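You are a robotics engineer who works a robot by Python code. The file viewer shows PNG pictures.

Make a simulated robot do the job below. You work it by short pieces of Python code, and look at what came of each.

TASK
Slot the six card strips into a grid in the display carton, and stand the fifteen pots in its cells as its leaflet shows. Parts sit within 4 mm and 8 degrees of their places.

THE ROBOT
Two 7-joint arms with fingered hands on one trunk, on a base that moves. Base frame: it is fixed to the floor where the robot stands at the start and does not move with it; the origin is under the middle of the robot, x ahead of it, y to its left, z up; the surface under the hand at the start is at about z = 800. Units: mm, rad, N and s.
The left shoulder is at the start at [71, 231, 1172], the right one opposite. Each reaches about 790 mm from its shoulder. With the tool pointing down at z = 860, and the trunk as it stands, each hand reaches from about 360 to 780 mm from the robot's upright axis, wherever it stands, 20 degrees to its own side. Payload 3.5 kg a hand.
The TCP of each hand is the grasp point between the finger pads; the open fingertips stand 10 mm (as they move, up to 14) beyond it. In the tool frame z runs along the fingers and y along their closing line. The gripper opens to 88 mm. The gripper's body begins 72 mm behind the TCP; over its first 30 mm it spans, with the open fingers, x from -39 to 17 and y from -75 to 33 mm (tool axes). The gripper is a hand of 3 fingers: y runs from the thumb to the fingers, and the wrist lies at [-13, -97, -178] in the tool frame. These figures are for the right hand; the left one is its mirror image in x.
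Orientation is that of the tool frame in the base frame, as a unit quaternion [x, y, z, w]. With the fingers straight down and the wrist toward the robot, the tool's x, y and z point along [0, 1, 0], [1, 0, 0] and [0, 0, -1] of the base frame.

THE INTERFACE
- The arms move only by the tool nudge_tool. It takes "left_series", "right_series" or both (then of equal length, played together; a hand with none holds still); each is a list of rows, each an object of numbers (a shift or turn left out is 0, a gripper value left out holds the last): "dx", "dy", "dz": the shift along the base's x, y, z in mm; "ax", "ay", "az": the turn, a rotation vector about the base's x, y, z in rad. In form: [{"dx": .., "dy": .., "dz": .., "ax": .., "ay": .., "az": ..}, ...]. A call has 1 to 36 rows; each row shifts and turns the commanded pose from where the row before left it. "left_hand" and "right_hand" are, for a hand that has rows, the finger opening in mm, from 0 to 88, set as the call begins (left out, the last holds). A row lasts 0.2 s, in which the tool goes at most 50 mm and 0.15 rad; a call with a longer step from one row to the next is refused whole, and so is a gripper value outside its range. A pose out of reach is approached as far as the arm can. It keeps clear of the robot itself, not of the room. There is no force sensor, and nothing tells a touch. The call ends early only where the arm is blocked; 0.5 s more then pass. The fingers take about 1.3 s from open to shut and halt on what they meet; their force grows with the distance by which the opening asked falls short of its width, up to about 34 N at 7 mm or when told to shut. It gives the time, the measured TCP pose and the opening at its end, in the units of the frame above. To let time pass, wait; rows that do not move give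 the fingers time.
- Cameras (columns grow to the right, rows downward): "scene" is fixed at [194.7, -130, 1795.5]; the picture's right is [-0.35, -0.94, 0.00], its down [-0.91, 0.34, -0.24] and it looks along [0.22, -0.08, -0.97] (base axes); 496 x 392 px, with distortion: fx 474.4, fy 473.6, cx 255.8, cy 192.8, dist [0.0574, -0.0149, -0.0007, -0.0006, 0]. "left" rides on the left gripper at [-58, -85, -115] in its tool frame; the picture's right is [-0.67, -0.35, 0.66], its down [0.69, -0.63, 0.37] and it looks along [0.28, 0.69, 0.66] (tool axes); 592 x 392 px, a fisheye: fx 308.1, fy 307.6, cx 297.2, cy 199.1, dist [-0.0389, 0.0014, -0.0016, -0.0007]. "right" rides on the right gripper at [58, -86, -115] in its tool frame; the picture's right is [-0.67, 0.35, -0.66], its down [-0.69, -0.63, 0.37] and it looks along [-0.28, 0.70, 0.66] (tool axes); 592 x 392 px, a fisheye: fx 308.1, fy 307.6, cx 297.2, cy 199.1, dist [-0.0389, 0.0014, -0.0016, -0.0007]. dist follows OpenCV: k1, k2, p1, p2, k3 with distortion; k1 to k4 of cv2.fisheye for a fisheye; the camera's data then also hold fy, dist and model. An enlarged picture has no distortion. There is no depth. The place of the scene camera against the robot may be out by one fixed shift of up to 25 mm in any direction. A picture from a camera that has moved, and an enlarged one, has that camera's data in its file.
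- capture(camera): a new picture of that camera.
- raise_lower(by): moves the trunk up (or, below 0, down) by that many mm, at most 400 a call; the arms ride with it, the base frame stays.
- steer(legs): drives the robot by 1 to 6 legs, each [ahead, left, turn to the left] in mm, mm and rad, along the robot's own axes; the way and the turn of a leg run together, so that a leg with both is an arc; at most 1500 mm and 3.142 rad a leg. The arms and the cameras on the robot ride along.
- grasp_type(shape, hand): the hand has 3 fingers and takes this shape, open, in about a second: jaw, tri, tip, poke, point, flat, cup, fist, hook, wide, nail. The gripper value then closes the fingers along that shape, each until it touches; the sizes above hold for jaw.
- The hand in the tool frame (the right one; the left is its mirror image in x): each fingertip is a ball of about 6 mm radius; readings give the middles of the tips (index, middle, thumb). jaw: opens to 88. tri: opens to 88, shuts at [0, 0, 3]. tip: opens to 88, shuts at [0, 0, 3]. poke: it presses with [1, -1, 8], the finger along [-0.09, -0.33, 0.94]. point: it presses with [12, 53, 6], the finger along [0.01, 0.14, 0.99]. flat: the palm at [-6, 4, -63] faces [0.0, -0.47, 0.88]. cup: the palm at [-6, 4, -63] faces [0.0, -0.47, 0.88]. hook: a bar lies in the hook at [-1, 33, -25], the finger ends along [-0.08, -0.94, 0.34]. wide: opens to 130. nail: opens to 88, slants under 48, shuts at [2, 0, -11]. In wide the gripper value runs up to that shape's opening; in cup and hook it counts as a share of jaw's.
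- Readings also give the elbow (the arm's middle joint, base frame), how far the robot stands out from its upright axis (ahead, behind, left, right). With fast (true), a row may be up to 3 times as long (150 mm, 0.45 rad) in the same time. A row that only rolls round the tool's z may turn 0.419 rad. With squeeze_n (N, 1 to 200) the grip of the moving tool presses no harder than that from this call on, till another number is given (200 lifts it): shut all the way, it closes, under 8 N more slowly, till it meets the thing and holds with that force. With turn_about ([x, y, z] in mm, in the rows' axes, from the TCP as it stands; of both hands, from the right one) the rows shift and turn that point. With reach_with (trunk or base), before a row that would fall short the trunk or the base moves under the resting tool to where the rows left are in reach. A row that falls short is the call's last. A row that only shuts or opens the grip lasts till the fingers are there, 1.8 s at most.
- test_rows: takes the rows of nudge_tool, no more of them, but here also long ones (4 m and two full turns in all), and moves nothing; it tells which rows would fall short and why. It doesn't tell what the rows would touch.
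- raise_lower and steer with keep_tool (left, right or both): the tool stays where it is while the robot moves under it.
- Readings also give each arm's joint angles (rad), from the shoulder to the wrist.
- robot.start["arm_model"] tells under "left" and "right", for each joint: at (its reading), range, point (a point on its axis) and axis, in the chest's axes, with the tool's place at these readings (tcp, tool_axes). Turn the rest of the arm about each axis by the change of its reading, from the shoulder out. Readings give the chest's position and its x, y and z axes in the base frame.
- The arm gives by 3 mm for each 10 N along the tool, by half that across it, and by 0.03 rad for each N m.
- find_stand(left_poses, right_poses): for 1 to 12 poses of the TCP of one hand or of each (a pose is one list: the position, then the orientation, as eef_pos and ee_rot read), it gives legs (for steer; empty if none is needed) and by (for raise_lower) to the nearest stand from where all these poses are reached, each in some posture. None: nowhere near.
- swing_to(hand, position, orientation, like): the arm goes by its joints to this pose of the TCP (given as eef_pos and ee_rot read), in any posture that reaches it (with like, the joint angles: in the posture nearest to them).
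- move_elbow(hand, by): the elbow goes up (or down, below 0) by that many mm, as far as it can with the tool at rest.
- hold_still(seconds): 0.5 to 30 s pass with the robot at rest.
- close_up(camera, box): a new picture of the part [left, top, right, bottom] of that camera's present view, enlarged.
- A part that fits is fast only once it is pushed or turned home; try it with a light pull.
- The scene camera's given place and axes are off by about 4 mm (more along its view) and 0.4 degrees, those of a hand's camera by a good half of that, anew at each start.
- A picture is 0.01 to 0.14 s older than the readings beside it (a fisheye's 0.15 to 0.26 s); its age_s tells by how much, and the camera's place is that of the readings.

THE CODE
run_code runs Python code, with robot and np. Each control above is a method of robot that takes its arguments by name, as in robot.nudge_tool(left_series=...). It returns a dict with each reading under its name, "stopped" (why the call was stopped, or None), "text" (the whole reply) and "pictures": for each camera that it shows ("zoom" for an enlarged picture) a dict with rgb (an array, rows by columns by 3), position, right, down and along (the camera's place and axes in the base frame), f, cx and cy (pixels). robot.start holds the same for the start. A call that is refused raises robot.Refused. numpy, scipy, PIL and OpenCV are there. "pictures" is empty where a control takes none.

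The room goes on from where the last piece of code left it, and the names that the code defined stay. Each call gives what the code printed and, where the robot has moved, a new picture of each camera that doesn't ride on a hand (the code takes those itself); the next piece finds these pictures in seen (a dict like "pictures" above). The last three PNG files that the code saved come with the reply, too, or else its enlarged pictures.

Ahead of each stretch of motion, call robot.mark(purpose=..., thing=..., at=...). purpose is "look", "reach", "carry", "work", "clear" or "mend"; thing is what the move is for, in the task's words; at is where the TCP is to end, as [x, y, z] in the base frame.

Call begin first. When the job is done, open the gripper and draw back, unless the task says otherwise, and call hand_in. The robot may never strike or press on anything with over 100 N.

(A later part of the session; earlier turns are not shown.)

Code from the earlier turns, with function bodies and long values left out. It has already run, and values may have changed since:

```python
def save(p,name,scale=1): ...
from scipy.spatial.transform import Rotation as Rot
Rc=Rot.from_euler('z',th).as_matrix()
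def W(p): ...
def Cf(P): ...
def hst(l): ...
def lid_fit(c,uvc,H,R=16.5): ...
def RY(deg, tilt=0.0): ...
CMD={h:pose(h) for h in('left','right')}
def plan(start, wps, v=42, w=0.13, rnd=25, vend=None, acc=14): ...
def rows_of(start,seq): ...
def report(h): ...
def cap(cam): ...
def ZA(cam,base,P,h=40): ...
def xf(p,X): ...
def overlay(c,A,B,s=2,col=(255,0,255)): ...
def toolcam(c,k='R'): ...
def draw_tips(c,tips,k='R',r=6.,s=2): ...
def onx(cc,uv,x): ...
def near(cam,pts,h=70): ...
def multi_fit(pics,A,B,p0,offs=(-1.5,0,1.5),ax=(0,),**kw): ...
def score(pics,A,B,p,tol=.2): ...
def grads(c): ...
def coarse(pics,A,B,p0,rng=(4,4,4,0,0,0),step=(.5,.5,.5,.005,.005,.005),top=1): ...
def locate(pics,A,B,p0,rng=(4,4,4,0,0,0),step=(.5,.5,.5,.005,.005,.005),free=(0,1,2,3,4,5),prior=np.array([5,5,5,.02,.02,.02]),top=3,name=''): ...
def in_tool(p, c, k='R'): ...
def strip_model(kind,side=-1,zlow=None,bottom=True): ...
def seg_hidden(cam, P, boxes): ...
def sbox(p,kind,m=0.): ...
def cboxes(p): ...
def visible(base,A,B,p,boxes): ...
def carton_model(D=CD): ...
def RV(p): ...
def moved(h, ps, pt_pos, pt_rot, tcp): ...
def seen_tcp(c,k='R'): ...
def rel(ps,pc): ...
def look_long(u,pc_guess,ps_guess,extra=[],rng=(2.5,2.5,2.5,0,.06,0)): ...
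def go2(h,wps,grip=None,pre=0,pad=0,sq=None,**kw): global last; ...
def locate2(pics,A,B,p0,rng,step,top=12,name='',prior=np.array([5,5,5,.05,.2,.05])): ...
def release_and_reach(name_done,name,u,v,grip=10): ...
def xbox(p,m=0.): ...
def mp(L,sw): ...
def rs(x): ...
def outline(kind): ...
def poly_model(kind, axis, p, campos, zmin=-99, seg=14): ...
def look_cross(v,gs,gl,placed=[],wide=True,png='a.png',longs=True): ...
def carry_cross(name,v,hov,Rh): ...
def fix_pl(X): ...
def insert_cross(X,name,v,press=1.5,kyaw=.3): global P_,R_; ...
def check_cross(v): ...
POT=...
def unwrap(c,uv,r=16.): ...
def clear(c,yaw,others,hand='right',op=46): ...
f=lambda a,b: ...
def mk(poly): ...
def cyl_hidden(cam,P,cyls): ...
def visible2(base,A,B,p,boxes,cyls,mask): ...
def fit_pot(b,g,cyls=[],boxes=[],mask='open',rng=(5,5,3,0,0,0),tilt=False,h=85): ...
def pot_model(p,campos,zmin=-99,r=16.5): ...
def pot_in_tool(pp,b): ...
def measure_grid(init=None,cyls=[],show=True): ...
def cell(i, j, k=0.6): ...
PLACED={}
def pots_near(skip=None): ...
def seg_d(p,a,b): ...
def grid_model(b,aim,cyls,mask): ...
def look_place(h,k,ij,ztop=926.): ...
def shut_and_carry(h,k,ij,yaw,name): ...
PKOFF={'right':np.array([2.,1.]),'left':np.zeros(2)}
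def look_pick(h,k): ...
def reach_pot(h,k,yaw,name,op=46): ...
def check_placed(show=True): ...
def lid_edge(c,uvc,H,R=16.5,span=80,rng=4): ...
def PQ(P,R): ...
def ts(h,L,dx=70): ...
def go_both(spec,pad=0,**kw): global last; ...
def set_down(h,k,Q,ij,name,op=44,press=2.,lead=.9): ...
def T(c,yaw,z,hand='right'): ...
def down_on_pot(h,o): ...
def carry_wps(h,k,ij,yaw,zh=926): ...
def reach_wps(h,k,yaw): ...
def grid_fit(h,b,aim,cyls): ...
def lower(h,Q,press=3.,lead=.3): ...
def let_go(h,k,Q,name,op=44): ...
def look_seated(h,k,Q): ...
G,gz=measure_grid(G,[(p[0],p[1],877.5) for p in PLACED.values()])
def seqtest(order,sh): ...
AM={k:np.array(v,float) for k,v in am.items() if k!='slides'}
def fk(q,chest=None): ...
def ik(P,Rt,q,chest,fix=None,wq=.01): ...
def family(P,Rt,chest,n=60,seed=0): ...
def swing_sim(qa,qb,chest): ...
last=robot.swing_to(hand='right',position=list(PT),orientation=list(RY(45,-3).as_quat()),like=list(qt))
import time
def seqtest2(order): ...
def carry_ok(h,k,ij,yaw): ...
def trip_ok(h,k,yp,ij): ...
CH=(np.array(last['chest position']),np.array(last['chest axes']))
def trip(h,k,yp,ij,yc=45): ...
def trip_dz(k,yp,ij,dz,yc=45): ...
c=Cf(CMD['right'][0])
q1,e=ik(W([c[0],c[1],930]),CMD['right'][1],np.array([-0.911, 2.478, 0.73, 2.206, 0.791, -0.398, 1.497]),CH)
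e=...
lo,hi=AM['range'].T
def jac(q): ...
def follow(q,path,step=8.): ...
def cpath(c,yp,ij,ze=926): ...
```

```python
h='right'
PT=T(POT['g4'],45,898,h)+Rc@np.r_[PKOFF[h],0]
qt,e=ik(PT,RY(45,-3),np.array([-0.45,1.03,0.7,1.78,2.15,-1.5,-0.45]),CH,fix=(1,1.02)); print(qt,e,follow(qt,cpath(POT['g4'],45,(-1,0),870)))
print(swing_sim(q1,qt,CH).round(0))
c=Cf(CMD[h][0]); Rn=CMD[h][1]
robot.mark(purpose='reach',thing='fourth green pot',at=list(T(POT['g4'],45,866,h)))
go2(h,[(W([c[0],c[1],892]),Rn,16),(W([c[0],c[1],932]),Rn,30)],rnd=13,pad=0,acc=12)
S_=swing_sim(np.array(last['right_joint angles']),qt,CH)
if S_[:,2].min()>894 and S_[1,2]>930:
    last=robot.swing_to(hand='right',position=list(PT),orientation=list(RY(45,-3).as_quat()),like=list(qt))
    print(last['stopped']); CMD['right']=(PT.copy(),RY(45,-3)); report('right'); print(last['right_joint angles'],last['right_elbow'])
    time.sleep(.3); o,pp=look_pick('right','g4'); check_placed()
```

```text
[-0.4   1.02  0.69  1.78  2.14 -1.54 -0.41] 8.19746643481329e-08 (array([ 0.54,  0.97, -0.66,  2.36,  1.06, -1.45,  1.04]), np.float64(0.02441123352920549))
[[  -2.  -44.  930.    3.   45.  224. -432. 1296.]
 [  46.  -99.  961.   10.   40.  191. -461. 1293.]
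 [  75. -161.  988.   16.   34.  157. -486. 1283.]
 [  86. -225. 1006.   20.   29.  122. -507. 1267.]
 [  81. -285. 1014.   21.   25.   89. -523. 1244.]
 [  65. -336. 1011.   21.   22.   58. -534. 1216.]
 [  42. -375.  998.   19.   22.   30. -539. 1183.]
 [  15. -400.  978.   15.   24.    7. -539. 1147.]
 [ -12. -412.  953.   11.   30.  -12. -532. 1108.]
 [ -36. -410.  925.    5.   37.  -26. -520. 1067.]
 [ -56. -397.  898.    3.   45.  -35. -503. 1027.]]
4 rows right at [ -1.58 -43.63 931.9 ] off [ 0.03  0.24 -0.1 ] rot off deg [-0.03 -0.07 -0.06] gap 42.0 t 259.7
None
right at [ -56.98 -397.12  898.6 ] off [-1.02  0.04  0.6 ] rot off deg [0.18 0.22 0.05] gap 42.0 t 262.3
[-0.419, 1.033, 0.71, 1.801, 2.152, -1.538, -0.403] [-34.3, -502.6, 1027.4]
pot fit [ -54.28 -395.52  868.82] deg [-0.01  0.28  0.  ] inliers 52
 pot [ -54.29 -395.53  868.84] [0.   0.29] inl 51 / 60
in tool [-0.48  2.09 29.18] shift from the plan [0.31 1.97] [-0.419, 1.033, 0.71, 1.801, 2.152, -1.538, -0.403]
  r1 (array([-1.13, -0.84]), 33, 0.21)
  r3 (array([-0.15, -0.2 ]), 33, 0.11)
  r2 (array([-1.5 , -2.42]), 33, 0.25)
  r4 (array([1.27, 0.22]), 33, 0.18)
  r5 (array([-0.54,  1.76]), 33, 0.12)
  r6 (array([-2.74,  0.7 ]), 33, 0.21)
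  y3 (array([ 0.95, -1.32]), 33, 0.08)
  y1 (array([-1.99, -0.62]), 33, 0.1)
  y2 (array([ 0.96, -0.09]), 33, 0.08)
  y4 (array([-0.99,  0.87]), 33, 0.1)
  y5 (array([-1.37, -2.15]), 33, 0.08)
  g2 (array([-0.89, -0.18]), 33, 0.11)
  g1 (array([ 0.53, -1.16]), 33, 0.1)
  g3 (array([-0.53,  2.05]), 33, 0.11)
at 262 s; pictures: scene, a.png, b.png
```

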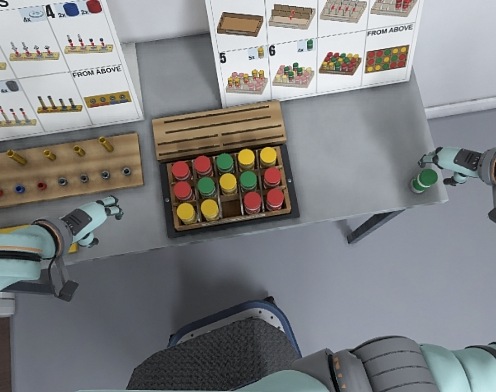

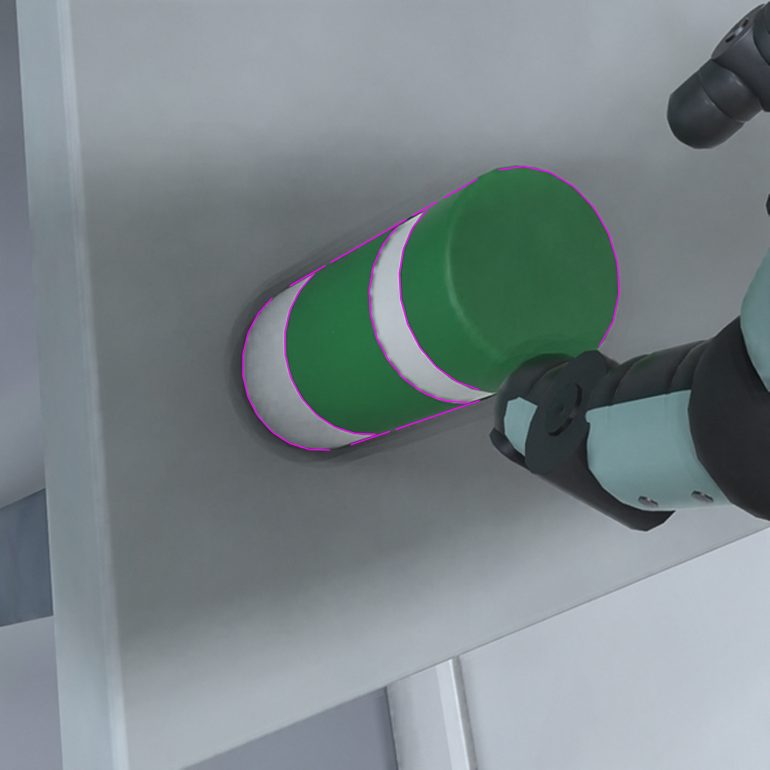

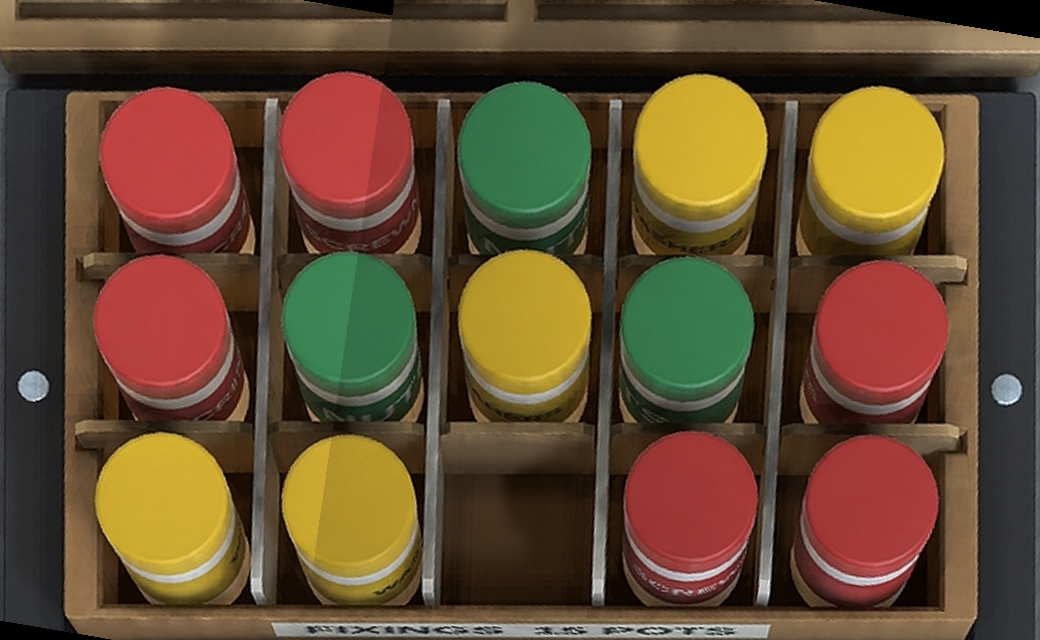

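```python
down_on_pot('right',o)
print(last['right_joint angles'])
if carry_ok('right','g4',(-1,0),45):
    Q=shut_and_carry('right','g4',(-1,0),45,'fourth green pot')
```

```text
shift [  1.33   2.76 -32.37] z 865.6306683641378
5 rows right at [ -55.68 -395.94  865.9 ] off [-1.05 -1.55  0.27] rot off deg [ 0.03  0.15 -0.05] gap 42.0 t 263.6
[-0.384, 0.979, 0.644, 1.773, 2.086, -1.504, -0.459]
every row is in reach
right fingertips at the last pose, as now bent (base frame): [[421.0, -127.0, 868.0], [399.0, -151.0, 910.0], [375.0, -156.0, 867.0]]
1 rows right at [ -55.66 -396.04  865.9 ] off [-1.03 -1.64  0.27] rot off deg [ 0.07  0.26 -0.05] gap 27.0 t 265.1
19 rows right at [-46.25  -0.05 925.1 ] off [ 1.04 -0.42 -0.9 ] rot off deg [ 0.07  0.26 -0.05] gap 26.4 t 269.1
[0.71, 1.07, -0.632, 2.449, 1.281, -1.555, 1.189] [[0.1, 18.6, 2.8], [-7.2, -2.0, -50.3], [-0.9, -21.0, 2.1]]
pot fit [-44.27   0.9  928.02] deg [-0.53  0.17  0.  ] inliers 34
 pot [-44.12   0.94 927.81] [-0.53  0.21] inl 35 / 42
 grid fit [-43.8    0.73 849.96] deg [ 0.24  0.09 -0.06] inliers 79
 foot - aim [-0.59 -0.46  5.86] grid off [ 0.13 -0.31 -0.84] n 47 in tool (array([-1.43,  3.08, -2.05]), array([-0.01, -0.06,  1.  ]))
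at 269 s; pictures: scene, a.png
```

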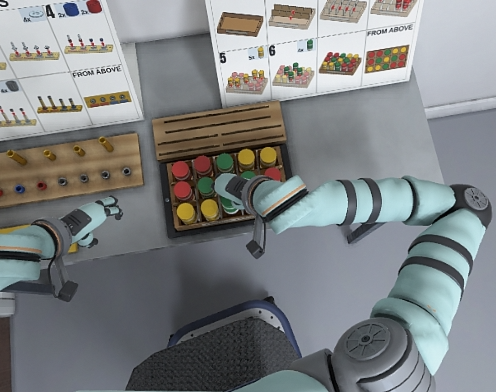

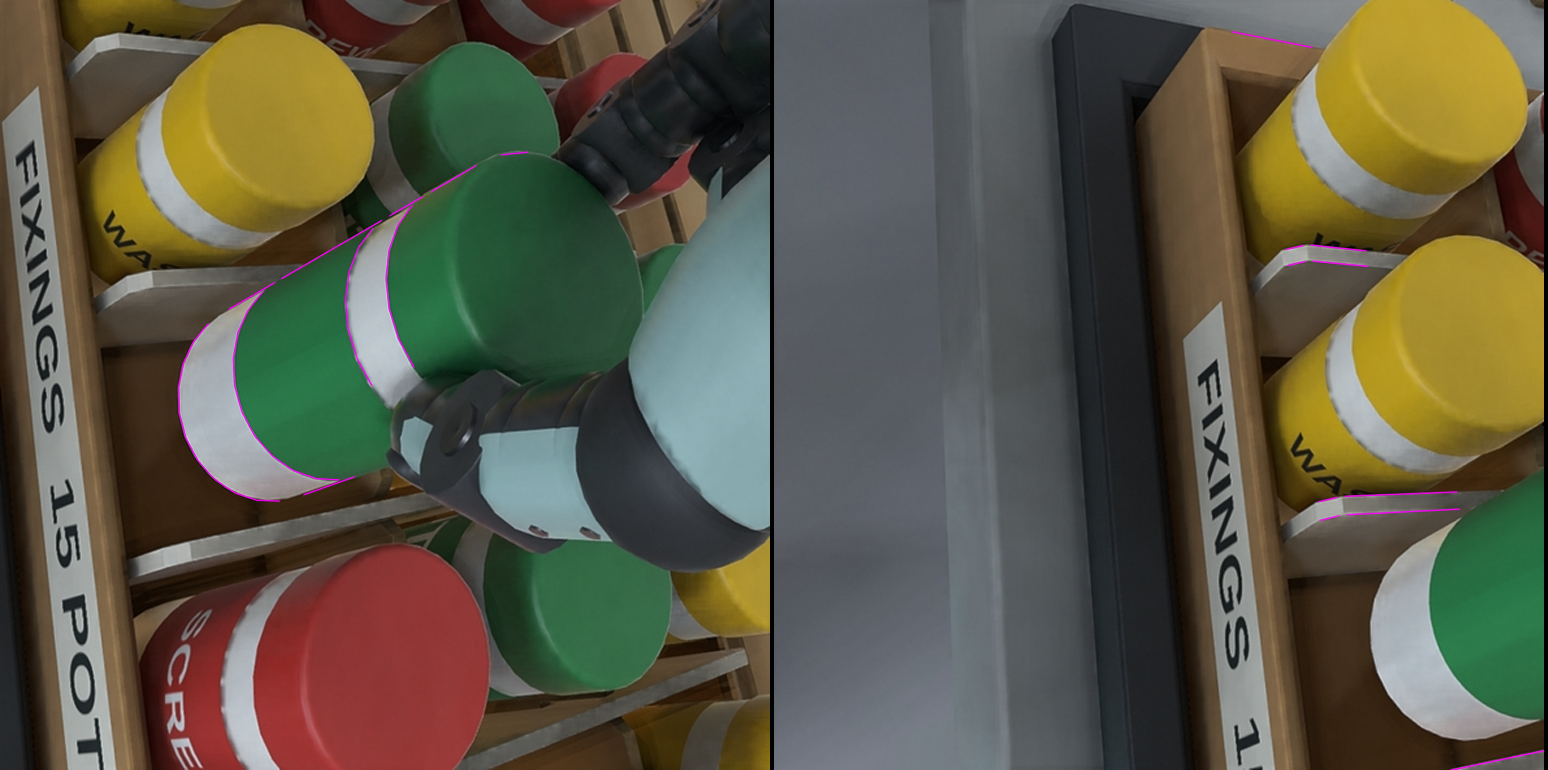

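```python
lower('right',Q,lead=.7)
e=look_seated('right','g4',Q)
```

```text
8 rows right at [-46.7    1.19 875.  ] off [-0.49 -0.14  1.86] rot off deg [ 0.03  0.15 -0.05] gap 26.4 t 270.8
pot fit [-44.45   2.98 878.5 ] deg [-0.57  0.2   0.  ] inliers 20
 pot [-44.51   2.99 878.58] [-0.59  0.19] inl 19 / 25
 grid fit [-44.4    0.66 850.47] deg [0.11 0.05 0.11] inliers 34
 seated: foot - aim [-0.34  1.59  0.12] top - aim [-0.11  2.33] by the hover fit [ 0.42  1.86 -1.42]
at 271 s; pictures: scene, c.png
```

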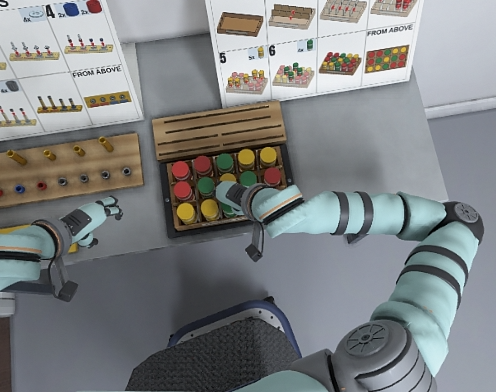

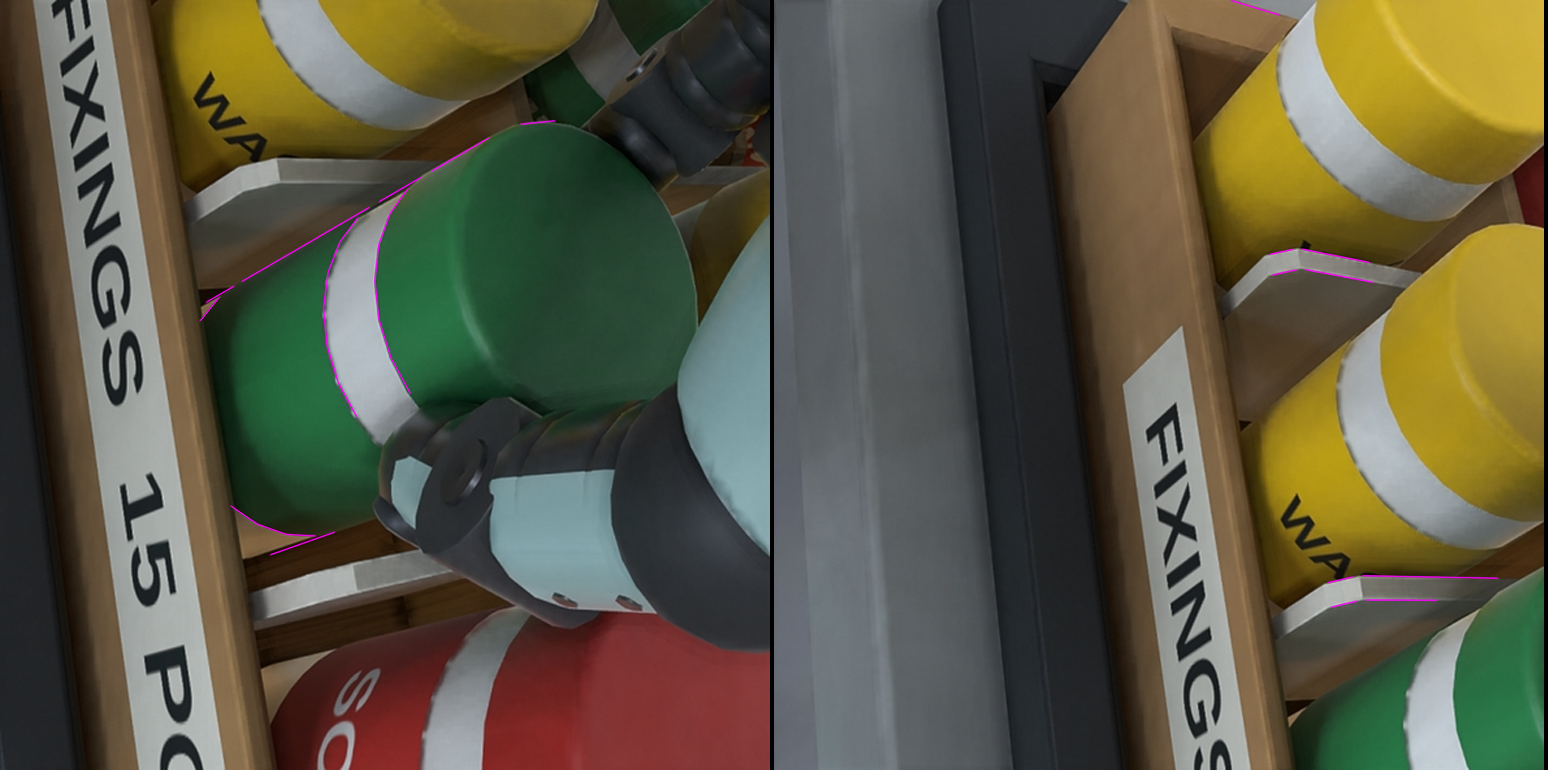

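```python
let_go('right','g4',Q,'fourth green pot',op=43)
c=Cf(CMD['right'][0]); Rn=CMD['right'][1]
robot.mark(purpose='clear',thing='fourth green pot',at=list(W([-30,-235,965])))
go2('right',[(W([c[0],c[1],892]),Rn,16),(W([c[0],c[1],930]),Rn,30),(W([-30,-235,965]),Rn,42)],rnd=13,pad=0,acc=12,w=.14)
check_placed()
print(G)
```

```text
1 rows right at [-46.71   1.29 874.7 ] off [-0.51 -0.04  1.56] rot off deg [ 0.07  0.26 -0.05] gap 42.3 t 272.2
10 rows right at [ -31.09 -235.26  962.5 ] off [-1.09 -0.26 -2.5 ] rot off deg [ 0.07  0.26 -0.05] gap 42.7 t 275.0
  r1 (array([-1.04, -0.85]), 33, 0.15)
  r3 (array([-0.16, -0.23]), 33, 0.1)
  r2 (array([-1.44, -2.4 ]), 33, 0.19)
  r4 (array([1.27, 0.24]), 33, 0.18)
  r5 (array([-0.57,  1.78]), 33, 0.12)
  r6 (array([-2.72,  0.7 ]), 33, 0.21)
  y3 (array([ 0.94, -1.33]), 33, 0.08)
  y1 (array([-2.  , -0.63]), 33, 0.13)
  y2 (array([ 0.95, -0.09]), 33, 0.08)
  y4 (array([-1.  ,  0.86]), 33, 0.09)
  y5 (array([-1.37, -2.13]), 33, 0.07)
  g2 (array([-0.9, -0.2]), 33, 0.11)
  g1 (array([ 0.51, -1.18]), 33, 0.09)
  g3 (array([-0.56,  2.04]), 33, 0.1)
  g4 (array([-0.49,  1.49]), 33, 0.09)
{'carton': array([  0.07,   0.06, 838.5 ,   0.  ,   0.  ,  -0.  ]), 'F': array([-20.44,   1.28, 850.8 ,   0.  ,   0.  ,  -0.  ]), 'B': array([ 22.83,  -0.84, 850.8 ,   0.  ,   0.  ,  -0.  ]), 'X66': array([  1.39,  66.31, 850.8 ,   0.  ,   0.  ,  -0.03]), 'X22': array([  1.11,  22.12, 850.8 ,   0.  ,   0.  ,  -0.03]), 'X-22': array([ -1.05, -21.93, 850.8 ,   0.  ,   0.  ,  -0.04]), 'X-66': array([  0.32, -66.05, 850.8 ,   0.  ,   0.  ,  -0.06])}
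at 275 s; pictures: scene, b.png
```

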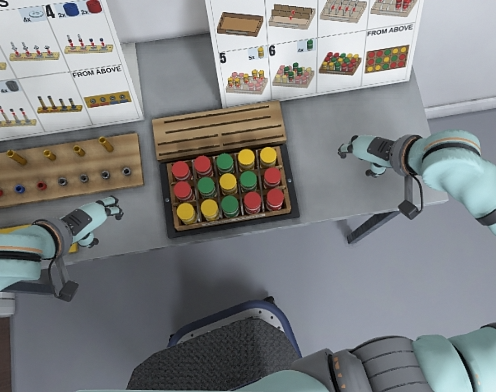

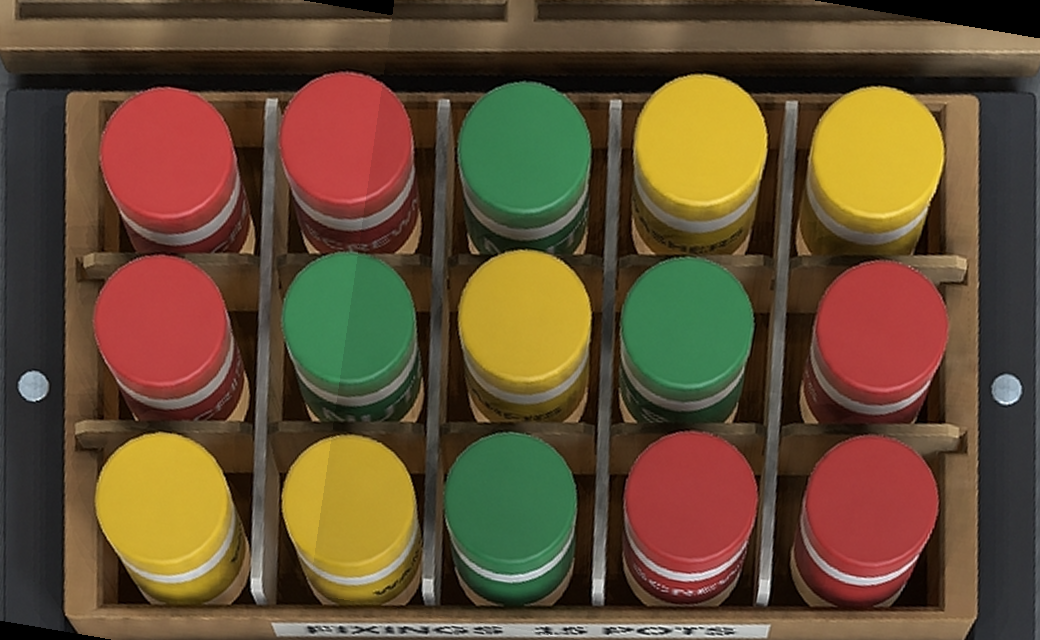

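```python
S=cap('scene'); gz=[ZA('scene',S,W([0,62,860]),41),ZA('scene',S,W([0,-62,860]),41)]
cy=[]
for k,aim in PLACED.items():
    rs_=[r for r in (lid_fit(z,aim,877.3) for z in gz) if r]; r=max(rs_,key=lambda r:r[1]-20*r[2])
    ij=tuple(np.round(aim/44).astype(int)); nom=cell(*ij)[1]; d=r[0]-nom; cy.append((r[0][0],r[0][1],877.3))
    print(k,[int(i) for i in ij],d,round(float(np.linalg.norm(d)),1))
G2,_=measure_grid(G,cy)
for k,v in G2.items(): print(k,v[:2],'yaw deg',round(float(np.degrees(v[5])),1))
z1=robot.close_up(camera='scene',box=[205,0,420,112])['pictures']['zoom']['rgb']
z2=robot.close_up(camera='scene',box=[352,22,420,86])['pictures']['zoom']['rgb']
z3=robot.close_up(camera='scene',box=[145,95,305,245])['pictures']['zoom']['rgb']
save(z1,'a.png'); save(hst([z2,z3]) if z2.shape[0]==z3.shape[0] else z2,'b.png'); save(z3,'c.png')
```

```text
r1 [-1, -2] [-1.09 -0.28] 1.1
r3 [-1, -1] [-0.18  0.96] 1.0
r2 [0, -2] [-1.5  -2.62] 3.0
r4 [1, 1] [ 1.36 -0.41] 1.4
r5 [0, 2] [-0.46  2.  ] 2.0
r6 [1, 2] [-2.61  0.56] 2.7
y3 [0, 0] [ 0.97 -1.31] 1.6
y1 [1, -2] [-1.99 -1.52] 2.5
y2 [1, -1] [ 0.96 -1.3 ] 1.6
y4 [-1, 2] [-0.99  1.48] 1.8
y5 [-1, 1] [-1.38 -1.26] 1.9
g2 [1, 0] [-0.92 -1.04] 1.4
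g1 [0, 1] [ 0.51 -1.07] 1.2
g3 [0, -1] [-0.55  2.02] 2.1
g4 [-1, 0] [-0.48  2.34] 2.4
fit [  0.03   0.09 838.5 ] deg [ 0.    0.   -0.18] n 26 med 0.051
F fit [-20.45   1.17 850.8 ] deg [ 0.    0.   -0.27] inliers 45
B fit [ 22.78  -0.81 850.8 ] deg [ 0.    0.   -0.16] inliers 38
X66 fit [  0.86  66.34 850.8 ] deg [ 0.    0.   -1.78] inliers 19
X22 fit [  1.74  22.1  850.8 ] deg [ 0.    0.   -1.86] inliers 35
X-22 fit [ -1.25 -21.97 850.8 ] deg [ 0.    0.   -2.12] inliers 32
X-66 fit [ -0.07 -66.13 850.8 ] deg [ 0.    0.   -3.29] inliers 20
carton [0.03 0.09] yaw deg -0.2
F [-20.45   1.17] yaw deg -0.3
B [22.78 -0.81] yaw deg -0.2
X66 [ 0.86 66.34] yaw deg -1.8
X22 [ 1.74 22.1 ] yaw deg -1.9
X-22 [ -1.25 -21.97] yaw deg -2.1
X-66 [ -0.07 -66.13] yaw deg -3.3
at 275 s; pictures: a.png, b.png, c.png
```

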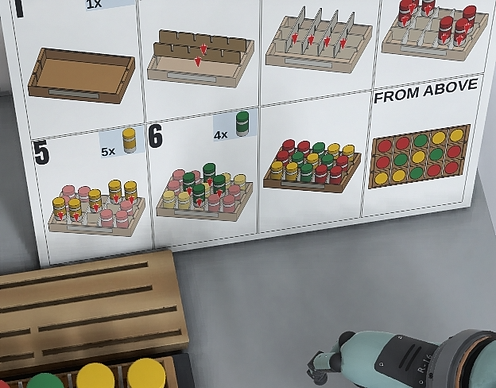

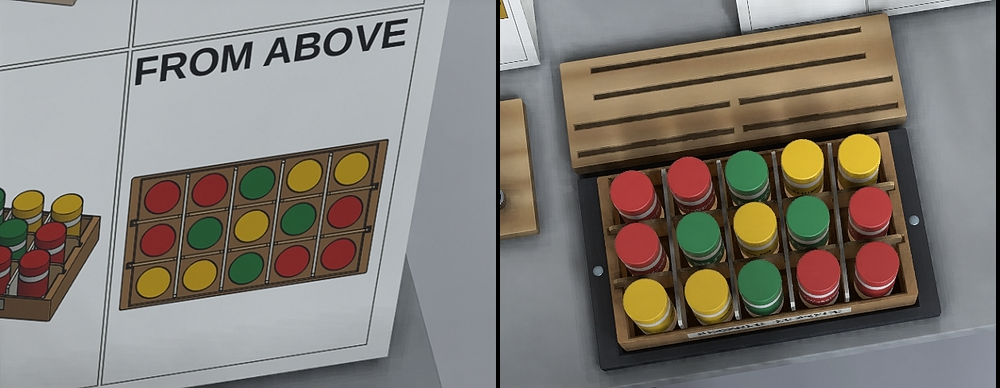

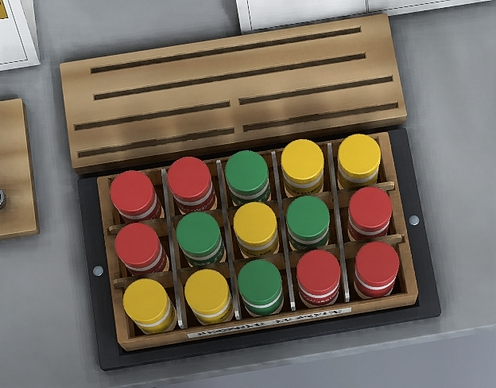

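Request:
hand_in()

```text
Handed in.
```

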